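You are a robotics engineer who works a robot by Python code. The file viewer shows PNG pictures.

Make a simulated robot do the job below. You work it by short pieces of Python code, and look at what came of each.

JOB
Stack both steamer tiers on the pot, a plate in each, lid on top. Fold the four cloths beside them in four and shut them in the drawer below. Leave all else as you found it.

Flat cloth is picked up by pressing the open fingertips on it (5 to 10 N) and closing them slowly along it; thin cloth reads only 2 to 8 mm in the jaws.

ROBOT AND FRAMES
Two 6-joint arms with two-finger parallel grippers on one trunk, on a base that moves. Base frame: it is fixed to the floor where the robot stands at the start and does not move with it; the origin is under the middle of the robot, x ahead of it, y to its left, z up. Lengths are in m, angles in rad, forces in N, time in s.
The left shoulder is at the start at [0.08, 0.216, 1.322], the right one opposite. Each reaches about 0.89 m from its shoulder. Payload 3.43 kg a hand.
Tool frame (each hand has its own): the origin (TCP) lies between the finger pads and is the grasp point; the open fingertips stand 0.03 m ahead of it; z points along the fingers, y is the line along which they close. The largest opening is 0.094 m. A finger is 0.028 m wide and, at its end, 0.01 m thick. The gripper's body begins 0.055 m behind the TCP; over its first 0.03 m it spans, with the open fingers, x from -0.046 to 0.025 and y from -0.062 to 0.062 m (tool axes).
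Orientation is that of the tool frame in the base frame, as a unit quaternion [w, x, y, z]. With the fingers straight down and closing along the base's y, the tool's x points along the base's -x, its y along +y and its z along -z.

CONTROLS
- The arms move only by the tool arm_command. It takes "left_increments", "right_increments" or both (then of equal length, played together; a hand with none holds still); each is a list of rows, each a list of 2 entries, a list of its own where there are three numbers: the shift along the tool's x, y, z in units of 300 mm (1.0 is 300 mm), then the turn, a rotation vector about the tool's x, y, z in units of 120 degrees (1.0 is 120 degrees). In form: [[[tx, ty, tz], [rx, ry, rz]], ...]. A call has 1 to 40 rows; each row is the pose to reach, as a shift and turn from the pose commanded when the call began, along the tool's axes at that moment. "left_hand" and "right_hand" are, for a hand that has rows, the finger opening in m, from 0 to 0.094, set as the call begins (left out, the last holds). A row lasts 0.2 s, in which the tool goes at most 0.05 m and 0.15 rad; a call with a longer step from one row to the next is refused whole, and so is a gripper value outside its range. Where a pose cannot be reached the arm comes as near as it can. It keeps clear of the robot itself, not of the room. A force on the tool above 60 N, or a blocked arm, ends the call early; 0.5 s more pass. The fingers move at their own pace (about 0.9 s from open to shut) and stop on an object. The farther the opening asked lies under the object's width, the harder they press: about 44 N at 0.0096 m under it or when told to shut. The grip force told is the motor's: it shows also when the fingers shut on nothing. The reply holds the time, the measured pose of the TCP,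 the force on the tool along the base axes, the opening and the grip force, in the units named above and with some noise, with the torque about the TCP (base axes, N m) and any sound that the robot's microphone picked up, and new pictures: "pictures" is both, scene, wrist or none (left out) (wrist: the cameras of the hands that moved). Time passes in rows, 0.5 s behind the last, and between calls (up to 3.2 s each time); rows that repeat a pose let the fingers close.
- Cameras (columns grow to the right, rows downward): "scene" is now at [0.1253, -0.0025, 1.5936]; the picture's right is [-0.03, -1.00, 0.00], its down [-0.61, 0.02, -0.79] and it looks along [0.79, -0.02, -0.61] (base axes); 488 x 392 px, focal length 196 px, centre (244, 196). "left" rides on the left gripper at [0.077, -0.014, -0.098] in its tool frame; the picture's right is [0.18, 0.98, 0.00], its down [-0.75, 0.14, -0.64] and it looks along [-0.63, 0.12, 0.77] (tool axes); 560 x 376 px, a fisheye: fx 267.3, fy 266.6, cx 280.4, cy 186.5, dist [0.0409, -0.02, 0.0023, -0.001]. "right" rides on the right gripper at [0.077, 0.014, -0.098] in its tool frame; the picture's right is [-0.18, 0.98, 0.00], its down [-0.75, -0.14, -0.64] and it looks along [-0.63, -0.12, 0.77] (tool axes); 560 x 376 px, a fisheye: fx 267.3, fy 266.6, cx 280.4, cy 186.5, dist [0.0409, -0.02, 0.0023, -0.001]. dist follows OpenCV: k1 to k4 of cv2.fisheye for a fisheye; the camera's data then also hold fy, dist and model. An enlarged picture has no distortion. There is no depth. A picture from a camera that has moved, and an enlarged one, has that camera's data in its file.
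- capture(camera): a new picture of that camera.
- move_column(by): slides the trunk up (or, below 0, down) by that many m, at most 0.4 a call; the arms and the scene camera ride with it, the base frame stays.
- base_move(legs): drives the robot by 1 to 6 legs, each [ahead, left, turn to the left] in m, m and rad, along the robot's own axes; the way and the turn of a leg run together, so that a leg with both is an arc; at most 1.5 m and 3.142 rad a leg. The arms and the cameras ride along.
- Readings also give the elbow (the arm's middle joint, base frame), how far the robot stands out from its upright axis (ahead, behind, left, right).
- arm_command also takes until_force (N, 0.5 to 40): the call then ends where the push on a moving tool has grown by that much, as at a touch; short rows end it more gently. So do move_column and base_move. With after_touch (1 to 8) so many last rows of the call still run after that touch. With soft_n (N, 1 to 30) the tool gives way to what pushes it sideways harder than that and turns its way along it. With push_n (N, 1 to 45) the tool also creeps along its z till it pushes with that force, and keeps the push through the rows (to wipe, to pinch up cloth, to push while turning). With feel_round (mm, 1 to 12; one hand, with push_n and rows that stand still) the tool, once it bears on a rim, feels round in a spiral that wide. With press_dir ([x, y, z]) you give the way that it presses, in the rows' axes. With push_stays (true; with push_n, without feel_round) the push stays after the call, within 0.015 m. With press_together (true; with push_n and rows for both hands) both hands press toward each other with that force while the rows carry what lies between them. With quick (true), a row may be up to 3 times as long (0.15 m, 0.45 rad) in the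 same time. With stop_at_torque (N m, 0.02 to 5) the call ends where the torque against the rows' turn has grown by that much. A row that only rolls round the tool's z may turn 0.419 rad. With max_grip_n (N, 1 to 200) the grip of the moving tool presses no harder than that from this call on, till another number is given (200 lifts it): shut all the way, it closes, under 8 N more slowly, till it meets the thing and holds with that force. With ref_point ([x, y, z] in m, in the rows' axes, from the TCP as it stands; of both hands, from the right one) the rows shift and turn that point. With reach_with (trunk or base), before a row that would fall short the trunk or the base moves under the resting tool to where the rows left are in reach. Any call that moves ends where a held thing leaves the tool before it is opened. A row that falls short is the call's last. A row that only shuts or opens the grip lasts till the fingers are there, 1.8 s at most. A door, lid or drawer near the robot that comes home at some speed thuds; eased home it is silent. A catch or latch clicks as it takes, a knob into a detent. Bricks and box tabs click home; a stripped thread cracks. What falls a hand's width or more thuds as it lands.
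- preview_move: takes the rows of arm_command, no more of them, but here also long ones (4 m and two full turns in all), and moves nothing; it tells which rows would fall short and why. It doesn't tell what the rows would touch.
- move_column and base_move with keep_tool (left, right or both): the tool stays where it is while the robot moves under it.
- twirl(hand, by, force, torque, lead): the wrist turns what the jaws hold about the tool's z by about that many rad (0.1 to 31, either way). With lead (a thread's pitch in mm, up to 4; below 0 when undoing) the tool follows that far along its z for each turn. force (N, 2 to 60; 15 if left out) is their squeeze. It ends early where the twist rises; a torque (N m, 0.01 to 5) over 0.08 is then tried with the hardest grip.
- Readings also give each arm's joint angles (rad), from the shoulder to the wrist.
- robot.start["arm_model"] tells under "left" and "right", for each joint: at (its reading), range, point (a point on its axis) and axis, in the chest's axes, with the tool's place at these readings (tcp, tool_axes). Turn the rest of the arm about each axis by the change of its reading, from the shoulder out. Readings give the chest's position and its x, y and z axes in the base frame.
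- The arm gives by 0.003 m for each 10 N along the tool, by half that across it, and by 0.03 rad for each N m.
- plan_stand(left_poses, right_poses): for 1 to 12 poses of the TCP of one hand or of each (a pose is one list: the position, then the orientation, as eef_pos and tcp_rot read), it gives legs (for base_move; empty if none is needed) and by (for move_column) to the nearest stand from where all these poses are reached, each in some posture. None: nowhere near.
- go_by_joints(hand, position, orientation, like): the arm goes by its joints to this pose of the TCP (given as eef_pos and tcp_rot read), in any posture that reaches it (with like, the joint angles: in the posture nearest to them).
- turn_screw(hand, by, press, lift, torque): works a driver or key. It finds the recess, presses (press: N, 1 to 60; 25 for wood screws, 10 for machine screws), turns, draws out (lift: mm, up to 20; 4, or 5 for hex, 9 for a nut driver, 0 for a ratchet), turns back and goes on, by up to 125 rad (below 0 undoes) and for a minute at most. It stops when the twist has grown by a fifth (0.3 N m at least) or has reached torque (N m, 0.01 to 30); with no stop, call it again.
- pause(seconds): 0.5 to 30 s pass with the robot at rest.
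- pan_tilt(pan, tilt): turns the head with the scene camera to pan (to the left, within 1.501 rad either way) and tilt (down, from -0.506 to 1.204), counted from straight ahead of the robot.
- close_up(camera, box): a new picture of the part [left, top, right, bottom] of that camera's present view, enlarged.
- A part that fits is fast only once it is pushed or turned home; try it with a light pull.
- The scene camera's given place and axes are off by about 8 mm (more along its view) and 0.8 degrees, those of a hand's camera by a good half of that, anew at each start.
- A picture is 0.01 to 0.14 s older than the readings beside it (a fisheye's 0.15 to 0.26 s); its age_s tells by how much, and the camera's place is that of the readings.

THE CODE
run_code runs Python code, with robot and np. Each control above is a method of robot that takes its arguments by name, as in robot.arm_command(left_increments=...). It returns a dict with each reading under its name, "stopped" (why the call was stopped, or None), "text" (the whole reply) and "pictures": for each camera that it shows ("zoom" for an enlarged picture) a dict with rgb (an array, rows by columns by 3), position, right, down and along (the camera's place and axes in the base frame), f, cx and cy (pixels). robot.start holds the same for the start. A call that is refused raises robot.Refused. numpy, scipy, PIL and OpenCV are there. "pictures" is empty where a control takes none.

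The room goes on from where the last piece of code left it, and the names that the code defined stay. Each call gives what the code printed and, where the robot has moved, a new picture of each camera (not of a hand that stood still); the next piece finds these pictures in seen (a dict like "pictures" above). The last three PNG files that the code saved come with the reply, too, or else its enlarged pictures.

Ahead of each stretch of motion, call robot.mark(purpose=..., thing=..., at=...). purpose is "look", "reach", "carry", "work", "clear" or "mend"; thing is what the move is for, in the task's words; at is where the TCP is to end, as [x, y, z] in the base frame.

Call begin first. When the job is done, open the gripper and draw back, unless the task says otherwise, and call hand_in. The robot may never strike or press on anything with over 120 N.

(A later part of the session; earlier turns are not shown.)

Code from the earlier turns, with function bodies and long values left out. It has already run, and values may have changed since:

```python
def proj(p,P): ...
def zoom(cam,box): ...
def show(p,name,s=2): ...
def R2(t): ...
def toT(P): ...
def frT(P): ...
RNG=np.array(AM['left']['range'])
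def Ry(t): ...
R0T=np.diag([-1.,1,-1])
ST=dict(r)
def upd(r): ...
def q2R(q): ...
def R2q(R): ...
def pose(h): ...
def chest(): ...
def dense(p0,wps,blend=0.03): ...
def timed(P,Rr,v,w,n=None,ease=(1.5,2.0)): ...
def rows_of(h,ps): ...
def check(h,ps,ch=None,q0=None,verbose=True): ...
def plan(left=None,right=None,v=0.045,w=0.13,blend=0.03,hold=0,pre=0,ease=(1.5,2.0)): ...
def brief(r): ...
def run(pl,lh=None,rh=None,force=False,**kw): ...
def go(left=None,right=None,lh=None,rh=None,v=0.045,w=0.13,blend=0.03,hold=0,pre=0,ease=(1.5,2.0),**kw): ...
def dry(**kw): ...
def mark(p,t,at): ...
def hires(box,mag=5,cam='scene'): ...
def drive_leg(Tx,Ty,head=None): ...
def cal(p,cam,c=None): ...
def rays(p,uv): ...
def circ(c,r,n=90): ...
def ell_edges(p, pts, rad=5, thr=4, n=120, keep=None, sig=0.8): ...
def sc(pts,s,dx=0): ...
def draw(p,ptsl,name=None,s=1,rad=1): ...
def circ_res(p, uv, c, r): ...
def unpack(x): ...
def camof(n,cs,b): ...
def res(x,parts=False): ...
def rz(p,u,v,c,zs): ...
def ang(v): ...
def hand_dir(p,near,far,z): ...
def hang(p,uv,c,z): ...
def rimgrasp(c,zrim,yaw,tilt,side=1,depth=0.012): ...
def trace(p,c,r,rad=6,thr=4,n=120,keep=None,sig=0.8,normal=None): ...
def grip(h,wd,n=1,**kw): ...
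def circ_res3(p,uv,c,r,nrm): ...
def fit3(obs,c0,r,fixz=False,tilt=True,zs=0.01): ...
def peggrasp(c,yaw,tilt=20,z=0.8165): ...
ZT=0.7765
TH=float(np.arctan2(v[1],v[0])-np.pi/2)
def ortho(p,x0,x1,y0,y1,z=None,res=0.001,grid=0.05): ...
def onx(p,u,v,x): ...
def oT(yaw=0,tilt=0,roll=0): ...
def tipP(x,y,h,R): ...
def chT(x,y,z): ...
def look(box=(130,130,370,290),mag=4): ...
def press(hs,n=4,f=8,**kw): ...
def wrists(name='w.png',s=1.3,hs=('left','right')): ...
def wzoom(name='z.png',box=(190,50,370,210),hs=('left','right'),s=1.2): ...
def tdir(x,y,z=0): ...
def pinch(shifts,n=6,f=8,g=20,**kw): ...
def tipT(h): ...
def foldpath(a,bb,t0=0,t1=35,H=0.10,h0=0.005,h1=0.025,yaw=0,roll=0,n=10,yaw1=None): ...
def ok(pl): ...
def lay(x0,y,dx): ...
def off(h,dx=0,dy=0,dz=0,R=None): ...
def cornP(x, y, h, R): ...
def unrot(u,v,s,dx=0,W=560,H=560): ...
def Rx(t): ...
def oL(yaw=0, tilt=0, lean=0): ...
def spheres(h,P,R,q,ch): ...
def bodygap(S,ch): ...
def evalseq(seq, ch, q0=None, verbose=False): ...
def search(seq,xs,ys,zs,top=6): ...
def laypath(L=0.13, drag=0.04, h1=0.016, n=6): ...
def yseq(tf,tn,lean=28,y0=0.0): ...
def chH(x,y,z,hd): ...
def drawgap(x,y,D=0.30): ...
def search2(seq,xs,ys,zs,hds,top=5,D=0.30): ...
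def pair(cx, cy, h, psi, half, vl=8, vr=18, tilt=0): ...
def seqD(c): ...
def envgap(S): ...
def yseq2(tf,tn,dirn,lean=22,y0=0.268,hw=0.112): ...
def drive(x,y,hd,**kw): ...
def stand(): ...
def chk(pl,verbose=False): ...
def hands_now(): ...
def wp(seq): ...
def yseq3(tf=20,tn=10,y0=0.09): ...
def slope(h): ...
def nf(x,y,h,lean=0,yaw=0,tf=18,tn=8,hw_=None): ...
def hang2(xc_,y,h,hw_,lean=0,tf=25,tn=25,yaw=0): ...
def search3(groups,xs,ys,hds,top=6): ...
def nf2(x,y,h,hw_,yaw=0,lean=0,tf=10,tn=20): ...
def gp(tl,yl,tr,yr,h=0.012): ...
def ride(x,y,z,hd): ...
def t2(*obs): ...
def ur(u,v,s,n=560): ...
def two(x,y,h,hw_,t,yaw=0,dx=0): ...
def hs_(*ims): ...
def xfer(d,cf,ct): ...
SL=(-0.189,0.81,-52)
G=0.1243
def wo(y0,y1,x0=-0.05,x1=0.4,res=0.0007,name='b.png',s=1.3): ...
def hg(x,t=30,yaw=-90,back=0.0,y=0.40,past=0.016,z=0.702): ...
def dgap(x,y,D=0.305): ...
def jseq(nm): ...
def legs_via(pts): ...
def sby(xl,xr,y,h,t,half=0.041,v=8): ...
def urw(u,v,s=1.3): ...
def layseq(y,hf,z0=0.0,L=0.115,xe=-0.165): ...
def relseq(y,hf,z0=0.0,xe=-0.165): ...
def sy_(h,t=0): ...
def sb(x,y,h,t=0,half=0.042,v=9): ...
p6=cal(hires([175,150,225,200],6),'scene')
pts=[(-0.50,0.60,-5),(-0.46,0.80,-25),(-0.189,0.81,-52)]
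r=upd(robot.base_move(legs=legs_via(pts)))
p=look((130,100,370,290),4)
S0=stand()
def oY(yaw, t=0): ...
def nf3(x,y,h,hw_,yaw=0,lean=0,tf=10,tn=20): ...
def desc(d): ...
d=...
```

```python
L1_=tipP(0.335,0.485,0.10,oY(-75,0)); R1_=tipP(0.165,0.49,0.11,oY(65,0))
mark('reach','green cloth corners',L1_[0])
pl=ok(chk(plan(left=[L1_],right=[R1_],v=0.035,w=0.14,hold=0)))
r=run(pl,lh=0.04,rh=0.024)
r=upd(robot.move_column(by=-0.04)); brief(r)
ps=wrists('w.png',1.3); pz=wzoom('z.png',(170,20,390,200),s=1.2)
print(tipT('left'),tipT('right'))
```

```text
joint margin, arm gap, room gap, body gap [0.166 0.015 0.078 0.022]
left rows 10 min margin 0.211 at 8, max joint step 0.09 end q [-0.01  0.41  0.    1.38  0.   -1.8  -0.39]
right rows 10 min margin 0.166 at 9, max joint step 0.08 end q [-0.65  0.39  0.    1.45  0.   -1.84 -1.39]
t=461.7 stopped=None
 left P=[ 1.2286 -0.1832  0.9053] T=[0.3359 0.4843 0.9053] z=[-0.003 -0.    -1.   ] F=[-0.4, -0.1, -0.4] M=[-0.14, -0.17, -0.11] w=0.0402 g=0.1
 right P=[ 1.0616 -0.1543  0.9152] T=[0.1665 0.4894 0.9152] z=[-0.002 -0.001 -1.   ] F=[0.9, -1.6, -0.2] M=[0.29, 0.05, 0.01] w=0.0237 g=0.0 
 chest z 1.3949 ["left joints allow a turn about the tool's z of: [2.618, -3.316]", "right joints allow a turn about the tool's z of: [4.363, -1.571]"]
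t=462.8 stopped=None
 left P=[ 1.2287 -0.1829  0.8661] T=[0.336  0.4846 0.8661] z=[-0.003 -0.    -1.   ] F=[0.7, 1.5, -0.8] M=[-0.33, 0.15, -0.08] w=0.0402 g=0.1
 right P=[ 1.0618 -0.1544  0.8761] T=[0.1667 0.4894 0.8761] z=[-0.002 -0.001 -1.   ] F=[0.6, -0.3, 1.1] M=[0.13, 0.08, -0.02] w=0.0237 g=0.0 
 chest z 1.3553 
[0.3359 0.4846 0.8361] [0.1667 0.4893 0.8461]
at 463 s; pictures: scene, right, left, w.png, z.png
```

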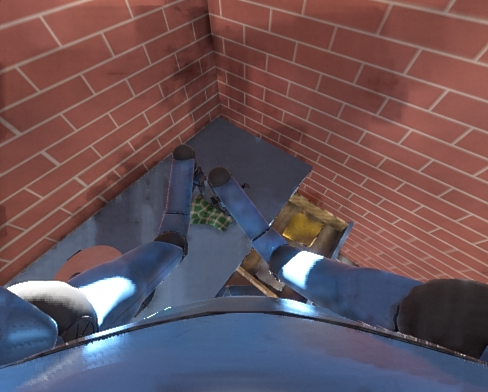

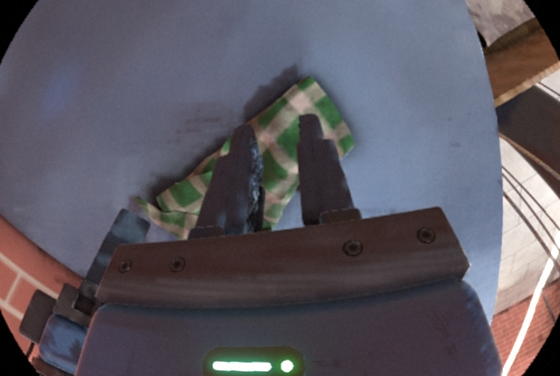

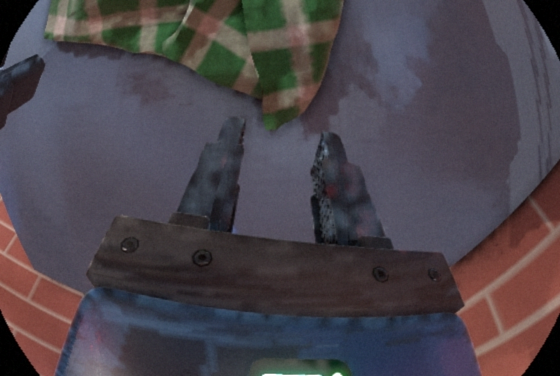

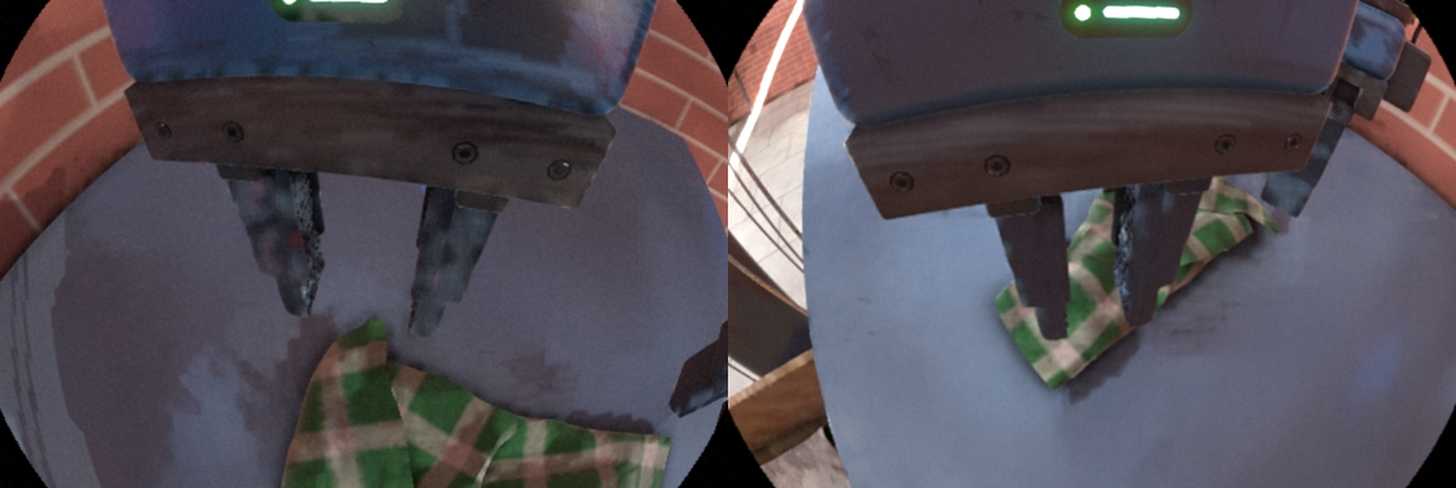

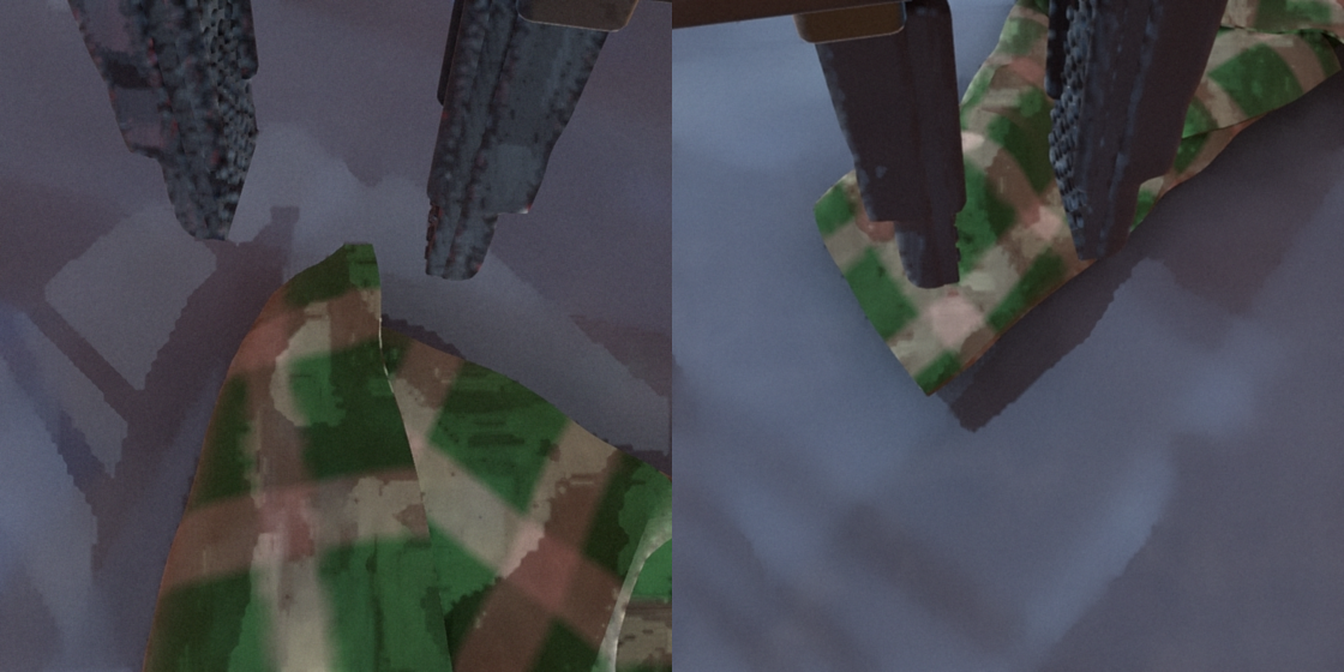

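```python
zl=cal(zoom('left',(150,0,350,140)),'left'); zr=cal(zoom('right',(110,160,230,250)),'right')
show(np.rot90(zl['rgb'],2),'a.png',1.8); show(np.rot90(zr['rgb'],2),'b.png',1.8)
print(zl['rgb'].shape,zr['rgb'].shape)
pq=look((170,180,250,250),6)
show(hs_(ortho(pq,0.12,0.40,0.44,0.66,res=0.0004,grid=0.02),ortho(ps[0],0.12,0.40,0.44,0.66,res=0.0004,grid=0.02)),'c.png',1.3)
```

```text
(560, 560, 3) (560, 560, 3)
at 463 s; pictures: a.png, b.png, c.png
```

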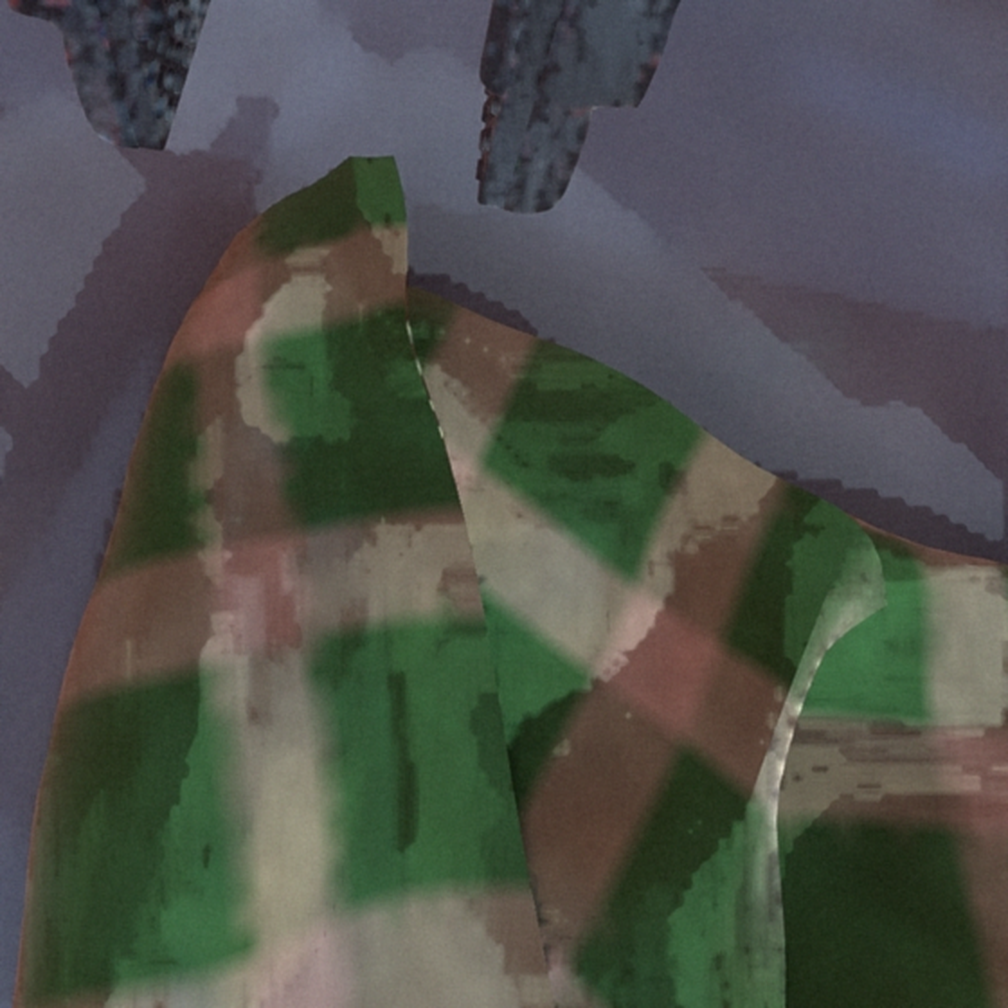

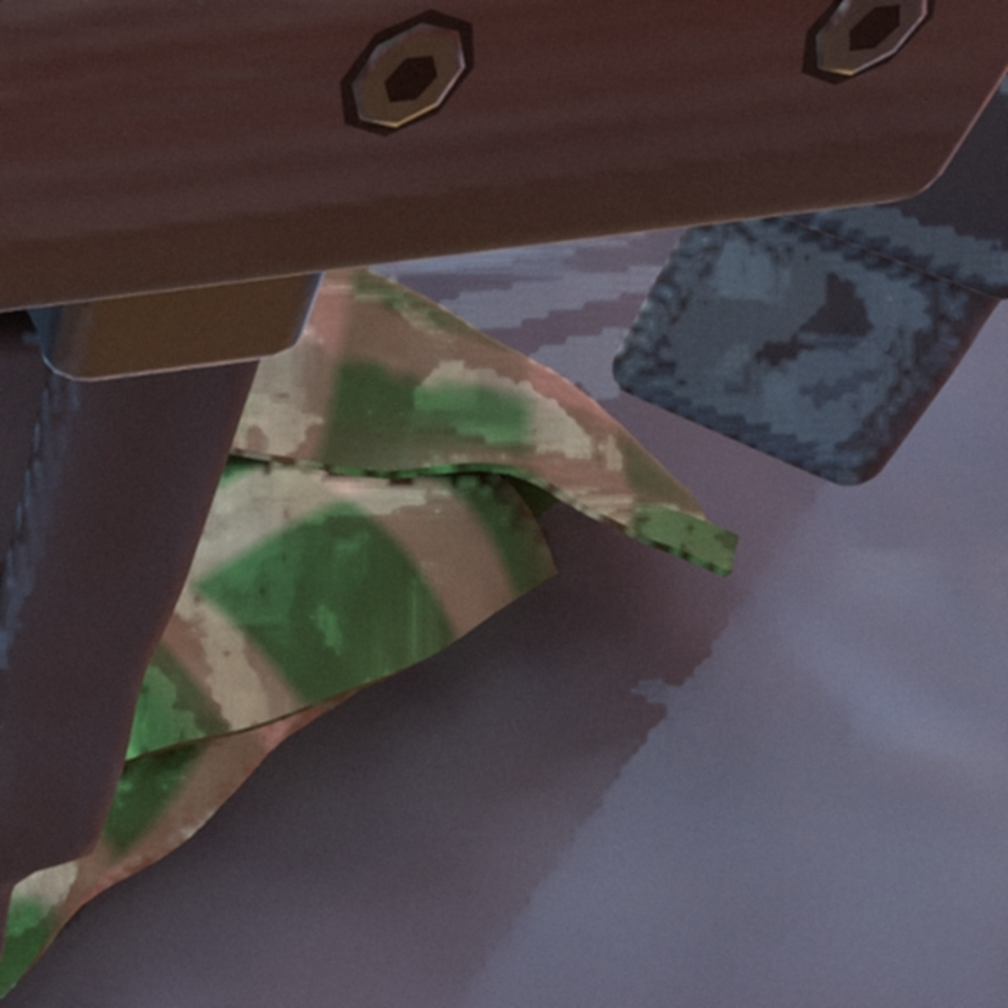

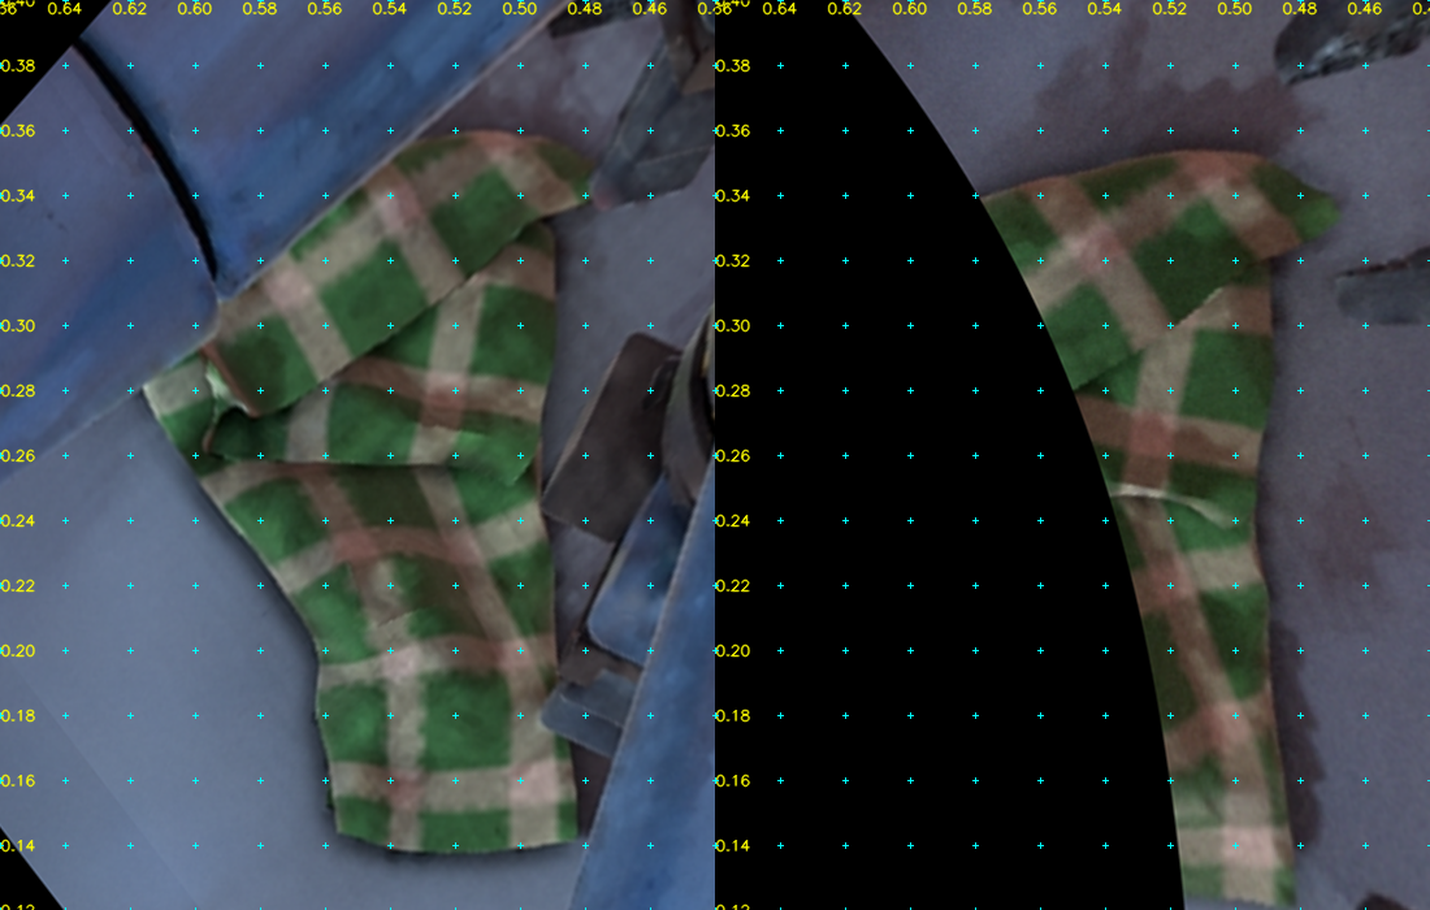

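```python
def U(p,u,v,s=1.8): a,b=ur(u,v,s); return (p,a,b,1)
print('K1 tip'); K1=t2(U(zl,396,157),U(zr,732,575))
print('K1 2nd'); t2(U(zl,351,157),U(zr,738,535))
print('stripe1 at hem'); t2(U(zl,405,226),U(zr,628,532))
print('K2 patch far stripe (side edge)'); t2(U(zl,458,305),U(zr,512,598)); t2(U(zl,535,338),U(zr,455,640)); t2(U(zl,705,432),U(zr,305,708))
def PT(p,x,y): u,v=proj(p,frT([x,y,ZT+0.002]))[0]; return (p,u,v,1)
print('K2'); K2=t2(U(zl,884,606),PT(pq,0.2515,0.5015),PT(p6,0.252,0.5065))
print('stripe crossing near K2'); t2(U(zl,662,672),PT(pq,0.275,0.5235),PT(p6,0.2795,0.530))
print('crossing on K1 flap'); t2(U(zl,262,590),PT(pq,0.337,0.537),PT(p6,0.341,0.548))
print('crossing near K1'); t2(U(zl,215,310),PT(pq,0.356,0.506),PT(p6,0.358,0.515))
```

```text
K1 tip
[0.3312 0.4746 0.0211] [0.0023 0.0023]
K1 2nd
[0.3381 0.4783 0.0214] [0.0022 0.0022]
stripe1 at hem
[0.3246 0.4867 0.0232] [0.0022 0.0022]
K2 patch far stripe (side edge)
[0.3124 0.4917 0.0136] [0.0021 0.0021]
[0.2993 0.4914 0.0142] [0.0023 0.0023]
[0.2719 0.4947 0.0168] [0.0026 0.0026]
K2
[0.2434 0.506  0.0149] [0.0025 0.0021 0.0018]
stripe crossing near K2
[0.2688 0.5277 0.0152] [0.0012 0.0009 0.0004]
crossing on K1 flap
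[0.3216 0.5433 0.0262] [0.001  0.0017 0.0011]
crossing near K1
[0.3461 0.5116 0.0171] [0.0006 0.0016 0.0014]
at 463 s; pictures: none, as the robot has not moved
```

```python
Lg=tipP(0.337,0.4845,0.006,oY(-61,0))
mark('reach','green cloth far corner',Lg[0])
pl=ok(chk(plan(left=[tipP(0.337,0.4845,0.04,oY(-63,0)),Lg],v=0.02,w=0.12,blend=0.015,hold=1)))
r=run(pl,lh=0.05)
pz=wzoom('z.png',(170,40,390,220),hs=('left',),s=1.5)
zr=cal(zoom('right',(100,140,230,250)),'right'); show(np.rot90(zr['rgb'],2),'b.png',1.5)
print(tipT('left'))
```

```text
joint margin, arm gap, room gap, body gap [0.167 0.037 0.075 0.022]
left rows 7 min margin 0.219 at 0, max joint step 0.09 end q [-0.01  0.41  0.    1.22  0.   -1.63 -0.15]
t=464.5 stopped=None
 left P=[ 1.23   -0.1839  0.8115] T=[0.3374 0.4838 0.8115] z=[ 0.002  0.006 -1.   ] F=[1.0, 0.4, 2.8] M=[-0.14, 0.13, 0.14] w=0.0502 g=0.0
 right P=[ 1.0618 -0.1546  0.8755] T=[0.1668 0.4892 0.8755] z=[-0.002 -0.001 -1.   ] F=[0.7, -0.4, 0.9] M=[0.11, 0.11, 0.0] w=0.0237 g=0.1 
 chest z 1.3553 ["left joints allow a turn about the tool's z of: [2.793, -3.142]"]
[0.3374 0.484  0.7815]
at 465 s; pictures: scene, left, z.png, b.png
```

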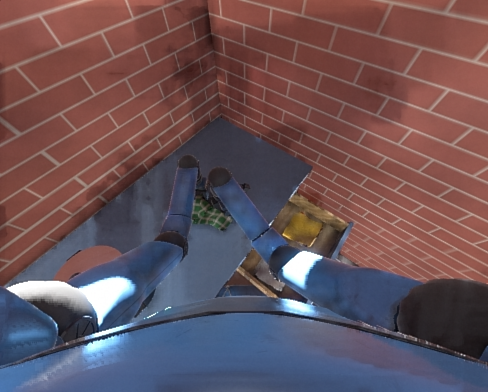

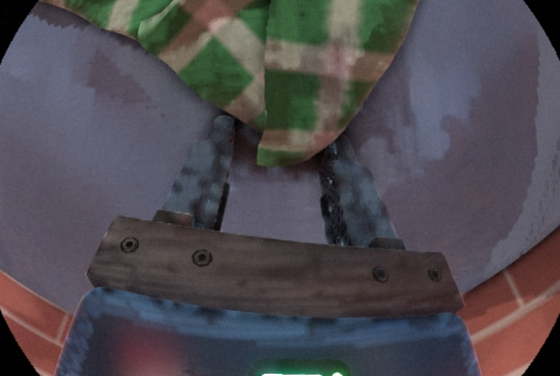

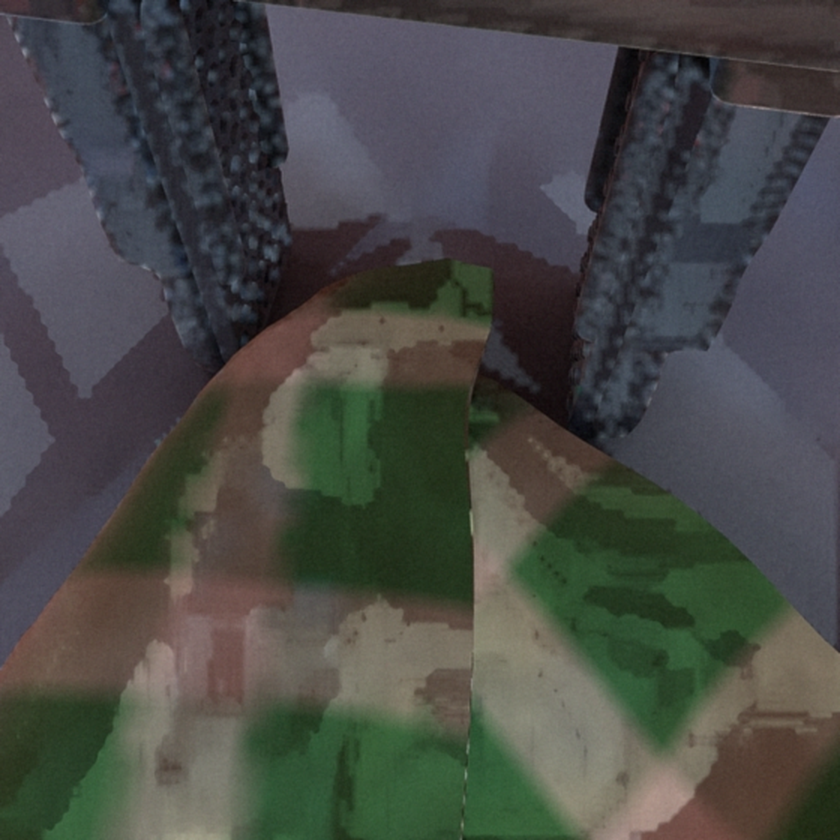

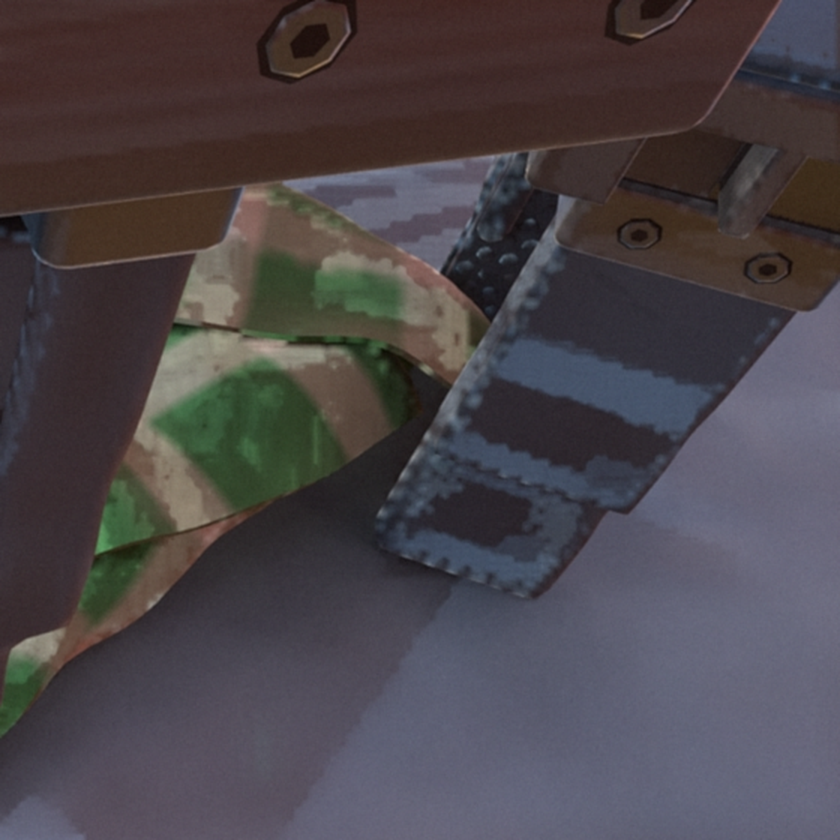

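```python
P,R=pose('left'); dd=tdir(-0.0015,0.003,0.0)
mark('reach','green cloth far corner',P+dd)
r=upd(robot.arm_command(left_increments=rows_of('left',[(P+dd*s,R) for s in(0.3,0.6,1,1,1,1)]),left_hand=0.0,max_grip_n=20)); brief(r)
pz=wzoom('z.png',(170,40,390,220),hs=('left',),s=1.5)
zr=cal(zoom('right',(100,140,230,250)),'right'); show(np.rot90(zr['rgb'],2),'b.png',1.5)
```

```text
t=466.2 stopped=None
 left P=[ 1.229  -0.1802  0.8115] T=[0.3359 0.4873 0.8115] z=[ 0.003  0.001 -1.   ] F=[-0.2, 0.9, 0.7] M=[-0.18, -0.1, -0.19] w=0.0263 g=0.0
 right P=[ 1.0618 -0.1545  0.8756] T=[0.1667 0.4893 0.8756] z=[-0.002 -0.001 -1.   ] F=[0.7, -0.2, 0.9] M=[0.1, 0.11, 0.01] w=0.0237 g=0.1 
 chest z 1.3553 ["left joints allow a turn about the tool's z of: [2.793, -3.142]"]
at 466 s; pictures: scene, left, z.png, b.png
```

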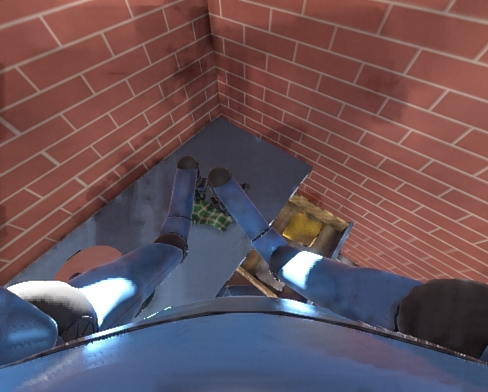

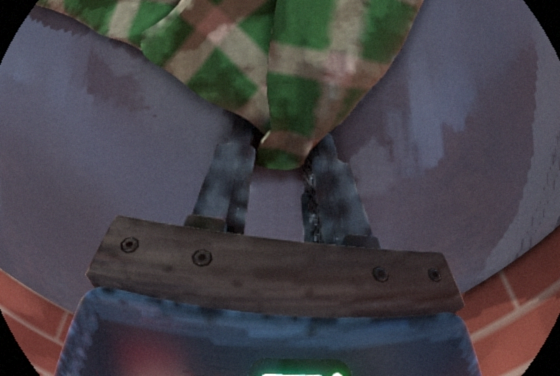

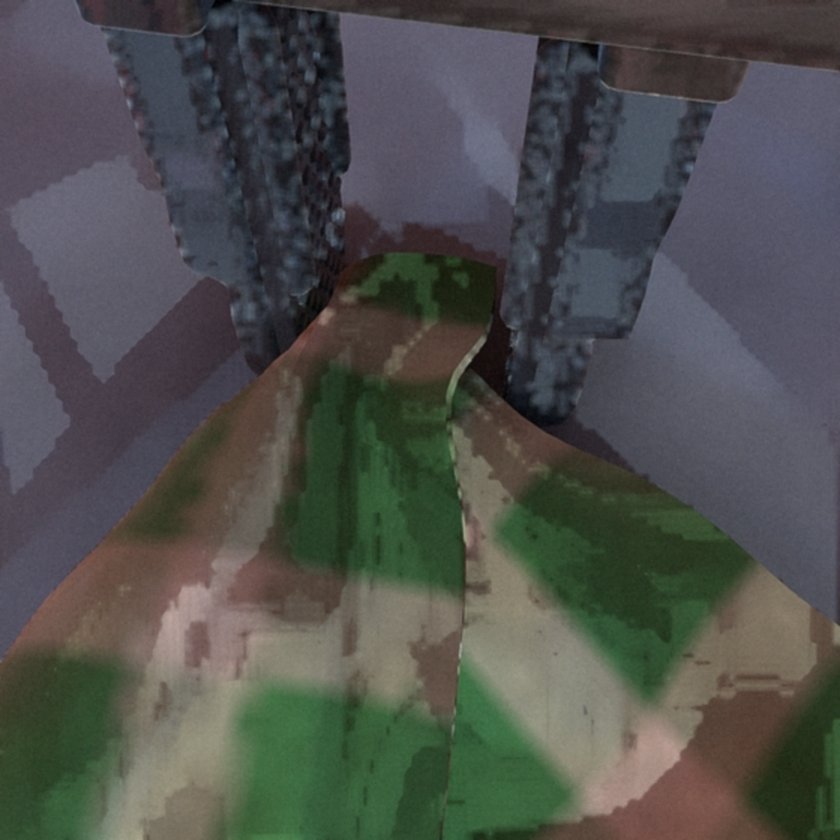

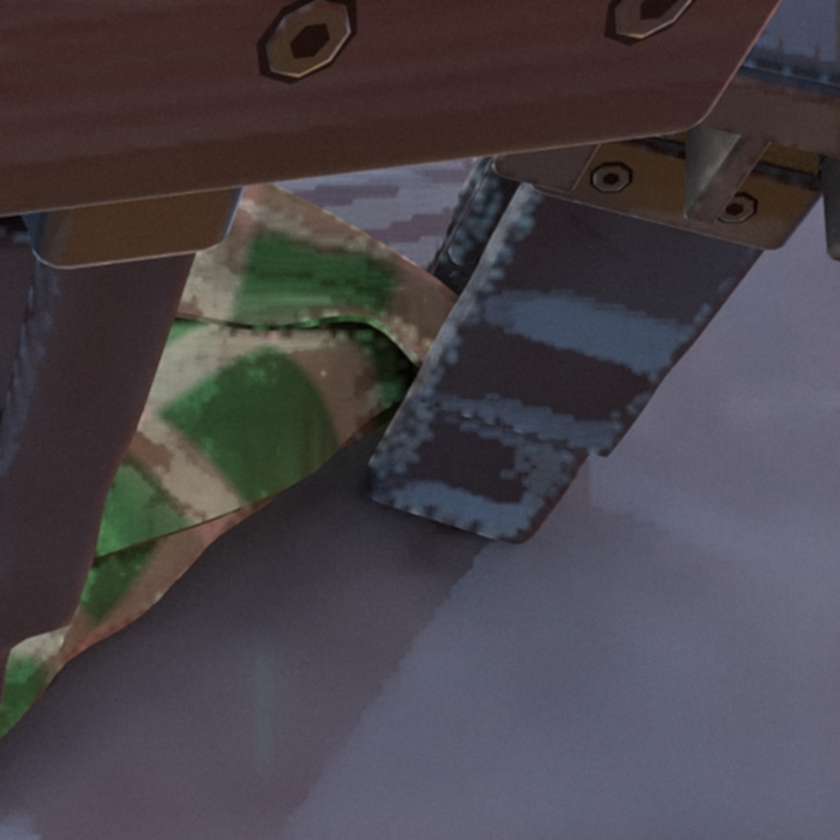

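```python
r=upd(robot.pause(seconds=0.5)); brief(r)
pz=wzoom('z.png',(170,40,390,220),hs=('left',),s=1.5)
zr=cal(zoom('right',(100,140,230,250)),'right'); show(np.rot90(zr['rgb'],2),'b.png',1.5)
```

```text
t=466.7 stopped=None
 left P=[ 1.2291 -0.1802  0.8112] T=[0.336  0.4873 0.8112] z=[ 0.003  0.001 -1.   ] F=[-0.1, 0.7, 1.1] M=[-0.13, -0.11, -0.2] w=0.0142 g=0.3
 right P=[ 1.0618 -0.1545  0.8755] T=[0.1667 0.4893 0.8755] z=[-0.002 -0.001 -1.   ] F=[0.7, -0.2, 0.9] M=[0.1, 0.12, -0.01] w=0.0237 g=0.0 
 chest z 1.3553
at 467 s; pictures: scene, left, z.png, b.png
```

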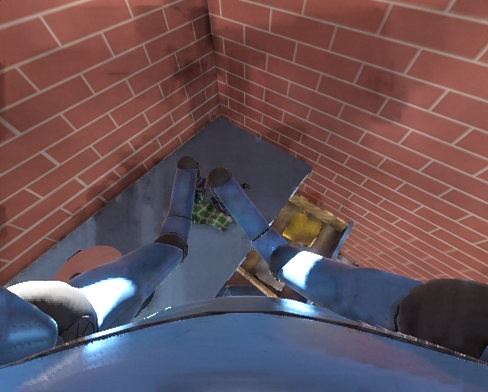

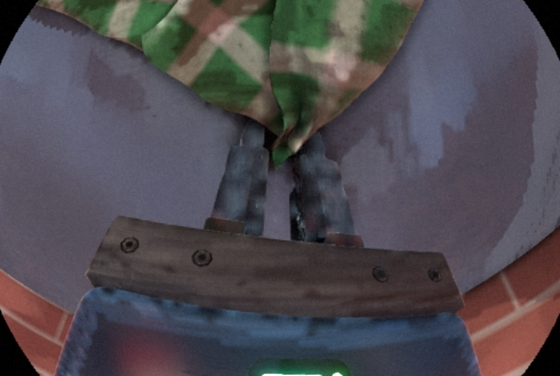

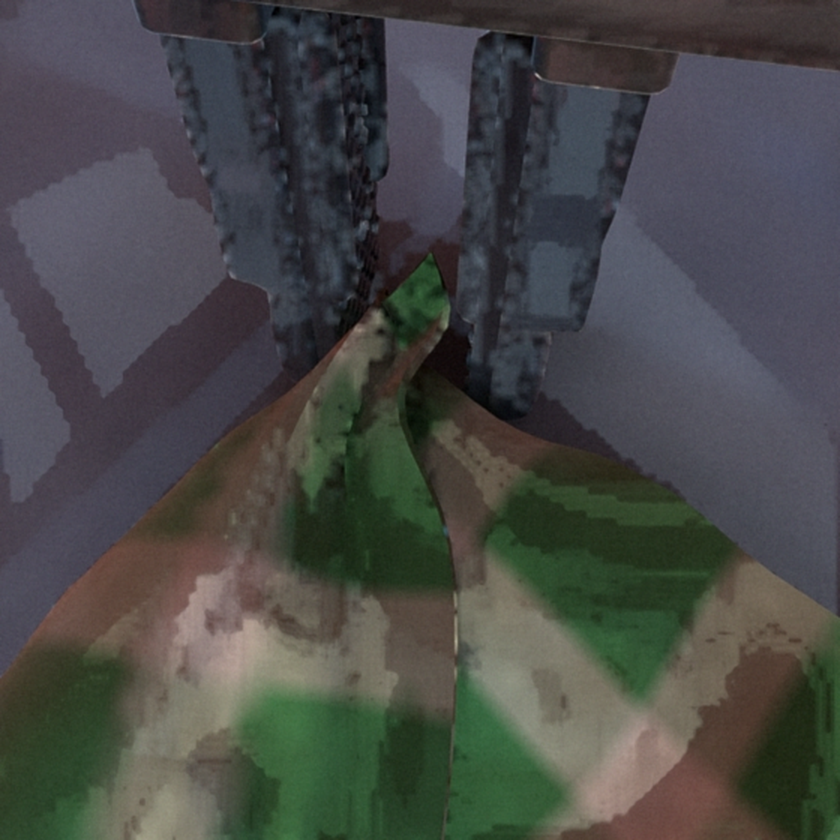

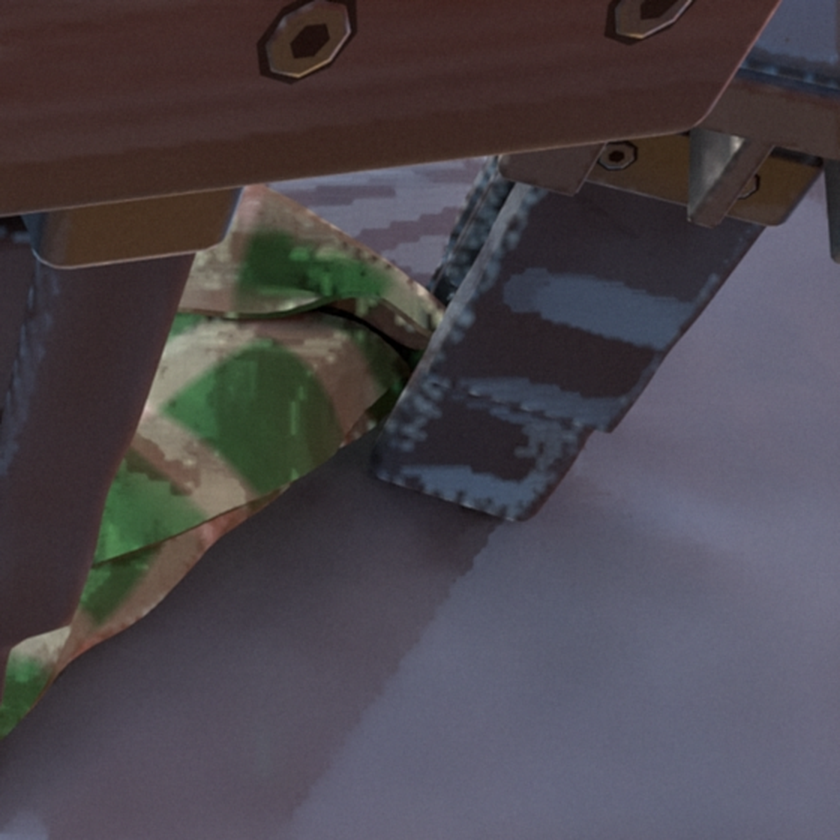

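```python
Lu=tipP(0.352,0.494,0.035,oY(-55,0))
mark('carry','green cloth far corner',Lu[0])
pl=ok(chk(plan(left=[Lu],v=0.012,w=0.1,pre=4,hold=0)))
r=run(pl,lh=0.0,max_grip_n=200)
pz=wzoom('z.png',(150,10,410,220),hs=('left',),s=1.5)
zr=cal(zoom('right',(100,140,230,250)),'right'); show(np.rot90(zr['rgb'],2),'b.png',1.5)
pq=look((170,180,250,250),6)
show(ortho(pq,0.12,0.40,0.44,0.66,res=0.0004,grid=0.02),'c.png',1.3)
```

```text
joint margin, arm gap, room gap, body gap [0.168 0.037 0.069 0.022]
left rows 9 min margin 0.288 at 8, max joint step 0.03 end q [ 0.03  0.41  0.    1.31 -0.   -1.72 -0.08]
t=469.0 stopped=None
 left P=[ 1.2458 -0.1759  0.8423] T=[0.3519 0.494  0.8423] z=[ 0.004 -0.    -1.   ] F=[-0.6, 0.8, 1.1] M=[-0.34, -0.19, -0.22] w=0.0029 g=10.8
 right P=[ 1.0619 -0.1546  0.8755] T=[0.1669 0.4892 0.8755] z=[-0.002 -0.001 -1.   ] F=[0.7, -0.3, 1.0] M=[0.11, 0.11, 0.0] w=0.0237 g=0.0 
 chest z 1.3553 ["left joints allow a turn about the tool's z of: [2.793, -2.967]"]
at 469 s; pictures: scene, left, z.png, b.png, c.png
```

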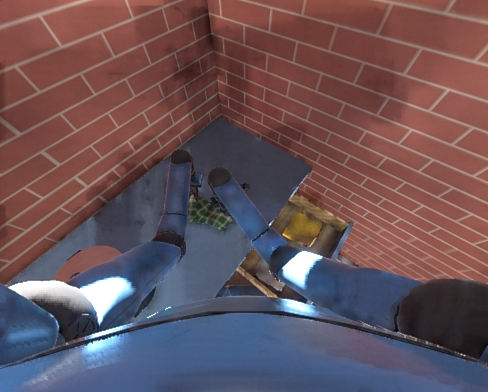

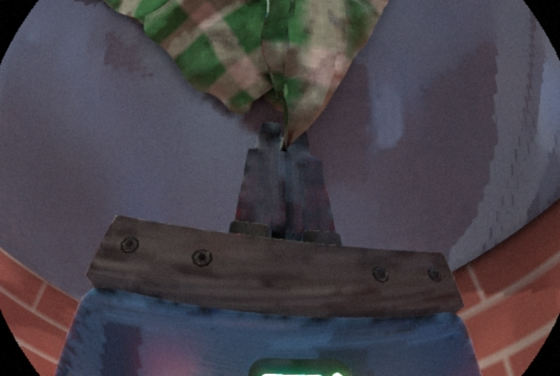

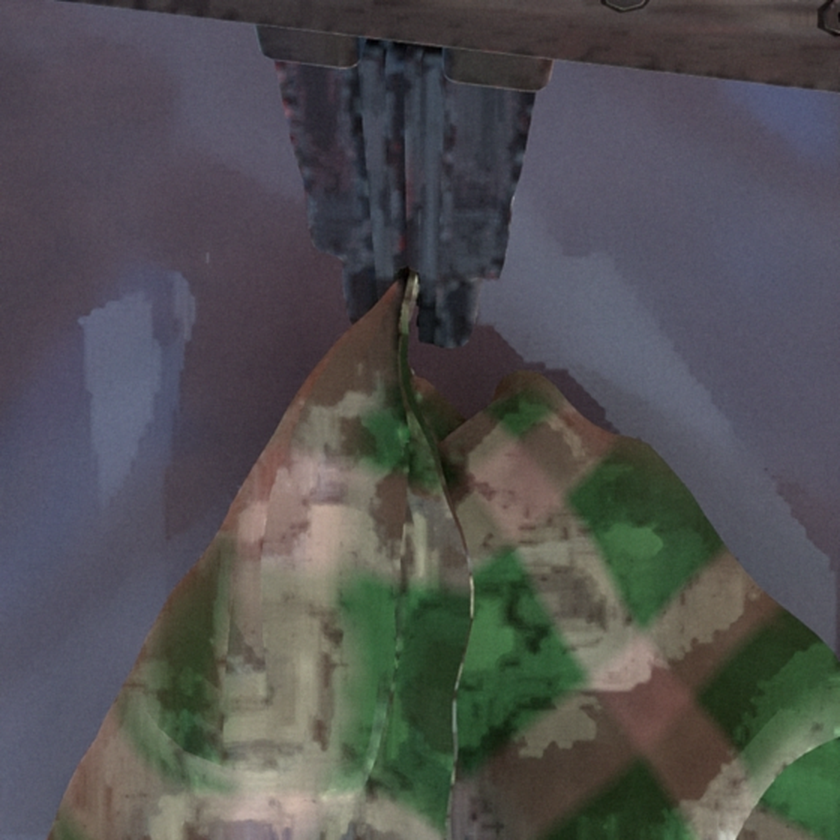

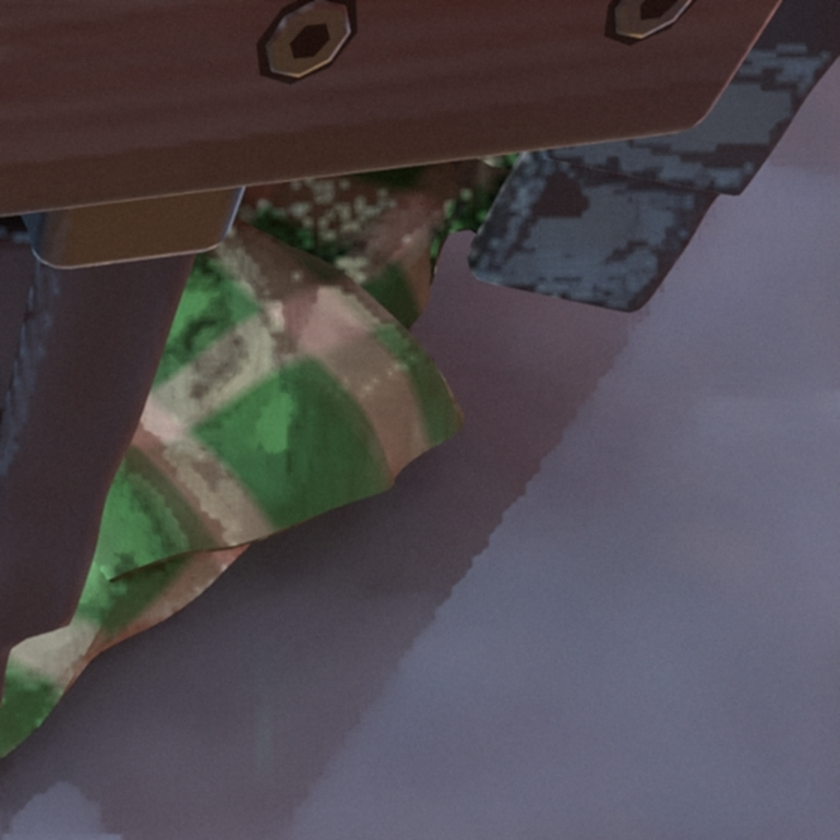

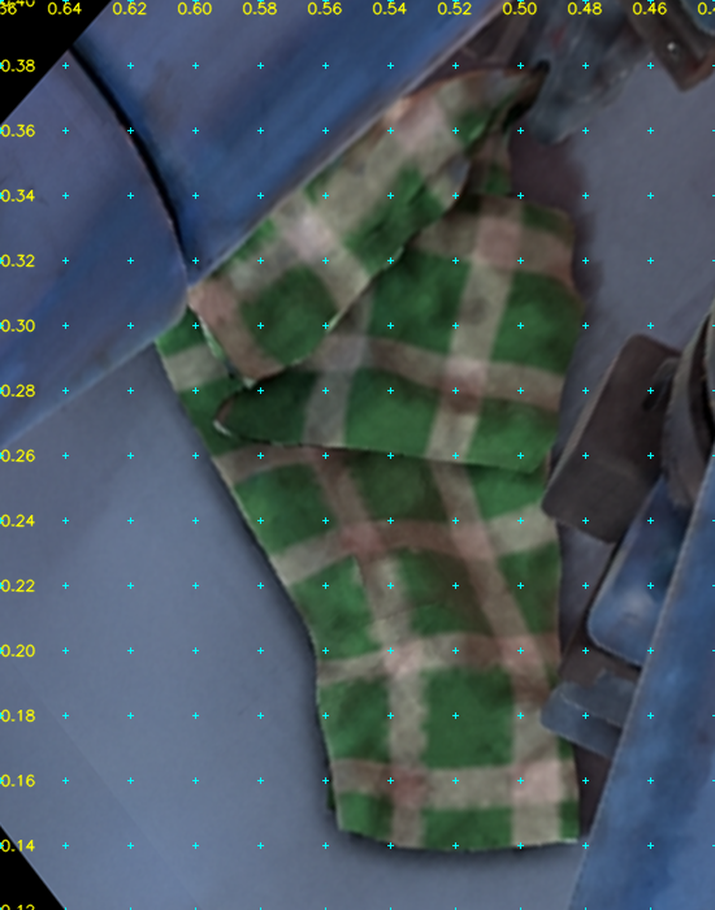

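```python
res=[]
for xl,yl_ in((0.352,0.494),(0.362,0.505),(0.372,0.515)):
  for yawl in(-55,-40,-25,0):
    for to in(0,10,20,28):
      RL=R2(TH)@Ry(np.radians(to))@R2(np.radians(yawl))@R0T
      for yr,tr in((50,0),(50,10),(60,10),(45,15)):
        e=evalseq([{'left':tipP(xl,yl_,0.04,RL),'right':tipP(0.272,0.522,0.006,oY(yr,tr))}],chest())
        if e[0]>0.1 and e[1]>0.010: res.append((xl,yawl,to,yr,tr,np.round(e,3).tolist()))
for a in res[:40]: print(a)
```

```text
(0.352, -55, 10, 45, 15, [0.218, 0.012, 0.07, 0.027])
(0.352, -55, 20, 50, 10, [0.193, 0.022, 0.078, 0.027])
(0.352, -55, 20, 60, 10, [0.193, 0.017, 0.078, 0.03])
(0.352, -55, 20, 45, 15, [0.193, 0.031, 0.078, 0.027])
(0.352, -55, 28, 50, 0, [0.21, 0.022, 0.082, 0.027])
(0.352, -55, 28, 50, 10, [0.21, 0.036, 0.082, 0.027])
(0.352, -55, 28, 60, 10, [0.21, 0.031, 0.082, 0.03])
(0.352, -55, 28, 45, 15, [0.21, 0.046, 0.08, 0.027])
(0.352, -40, 20, 50, 10, [0.193, 0.012, 0.078, 0.027])
(0.352, -40, 20, 60, 10, [0.193, 0.013, 0.078, 0.03])
(0.352, -40, 20, 45, 15, [0.193, 0.023, 0.078, 0.027])
(0.352, -40, 28, 50, 0, [0.21, 0.014, 0.082, 0.027])
(0.352, -40, 28, 50, 10, [0.21, 0.031, 0.082, 0.027])
(0.352, -40, 28, 60, 10, [0.21, 0.028, 0.082, 0.03])
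(0.352, -40, 28, 45, 15, [0.21, 0.042, 0.08, 0.027])
(0.352, -25, 20, 45, 15, [0.193, 0.015, 0.078, 0.027])
(0.352, -25, 28, 50, 10, [0.21, 0.023, 0.082, 0.027])
(0.352, -25, 28, 60, 10, [0.21, 0.018, 0.082, 0.03])
(0.352, -25, 28, 45, 15, [0.21, 0.035, 0.08, 0.027])
(0.352, 0, 20, 45, 15, [0.193, 0.011, 0.078, 0.027])
(0.352, 0, 28, 50, 0, [0.21, 0.012, 0.082, 0.027])
(0.352, 0, 28, 50, 10, [0.21, 0.018, 0.082, 0.027])
(0.352, 0, 28, 60, 10, [0.21, 0.014, 0.082, 0.03])
(0.352, 0, 28, 45, 15, [0.21, 0.028, 0.08, 0.027])
(0.362, -55, 10, 50, 10, [0.212, 0.01, 0.064, 0.027])
(0.362, -55, 10, 45, 15, [0.212, 0.021, 0.064, 0.027])
(0.362, -55, 20, 50, 0, [0.185, 0.016, 0.072, 0.027])
(0.362, -55, 20, 50, 10, [0.185, 0.029, 0.072, 0.027])
(0.362, -55, 20, 60, 10, [0.185, 0.024, 0.072, 0.03])
(0.362, -55, 20, 45, 15, [0.185, 0.04, 0.072, 0.027])
(0.362, -55, 28, 50, 0, [0.203, 0.033, 0.082, 0.027])
(0.362, -55, 28, 50, 10, [0.203, 0.044, 0.082, 0.027])
(0.362, -55, 28, 60, 10, [0.203, 0.039, 0.082, 0.03])
(0.362, -55, 28, 45, 15, [0.203, 0.055, 0.08, 0.027])
(0.362, -40, 10, 45, 15, [0.212, 0.012, 0.064, 0.027])
(0.362, -40, 20, 50, 10, [0.185, 0.023, 0.072, 0.027])
(0.362, -40, 20, 60, 10, [0.185, 0.024, 0.072, 0.03])
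(0.362, -40, 20, 45, 15, [0.185, 0.035, 0.072, 0.027])
(0.362, -40, 28, 50, 0, [0.203, 0.025, 0.082, 0.027])
(0.362, -40, 28, 50, 10, [0.203, 0.043, 0.082, 0.027])
at 469 s; pictures: none, as the robot has not moved
```

```python
RL=R2(TH)@Ry(np.radians(25))@R2(np.radians(-50))@R0T
Lc=tipP(0.356,0.498,0.04,RL); Rp=tipP(0.268,0.518,0.05,oY(53,5))
mark('reach','green cloth near corner',Rp[0])
pl=plan(left=[Lc,Lc],right=[tipP(0.21,0.502,0.066,oY(60,3)),Rp],v=0.03,w=0.12,blend=0.02,hold=0)
r=run(ok(chk(pl)),lh=0.0,rh=0.024)
ps=wrists('w.png',1.3)
zr=cal(zoom('right',(180,20,380,190)),'right'); show(np.rot90(zr['rgb'],2),'a.png',1.8)
zl=cal(zoom('left',(90,0,290,150)),'left'); show(np.rot90(zl['rgb'],2),'b.png',1.8)
print(tipT('left'),tipT('right'))
```

```text
joint margin, arm gap, room gap, body gap [0.183 0.026 0.069 0.021]
left rows 6 min margin 0.193 at 4, max joint step 0.12 end q [ 0.17  0.67  0.    0.82  0.3  -1.81 -0.11]
right rows 6 min margin 0.183 at 0, max joint step 0.13 end q [-0.71  0.67  0.    0.92  0.08 -1.55 -1.12]
t=470.7 stopped=None
 left P=[ 1.263  -0.1742  0.8433] T=[0.3687 0.4981 0.8433] z=[-0.42   0.059 -0.905] F=[0.5, 0.4, 0.8] M=[-0.25, -0.07, -0.05] w=0.0029 g=10.6
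 right P=[ 1.1639 -0.1417  0.8562] T=[0.266  0.5163 0.8562] z=[ 0.059  0.066 -0.996] F=[1.5, -0.5, -1.3] M=[0.17, 0.17, 0.02] w=0.0237 g=0.1 
 chest z 1.3552 ["left joints allow a turn about the tool's z of: [2.793, -2.967]", "right joints allow a turn about the tool's z of: [4.014, -1.745]"]
[0.356  0.498  0.8161] [0.2675 0.5185 0.8263]
at 471 s; pictures: scene, right, left, w.png, a.png, b.png
```

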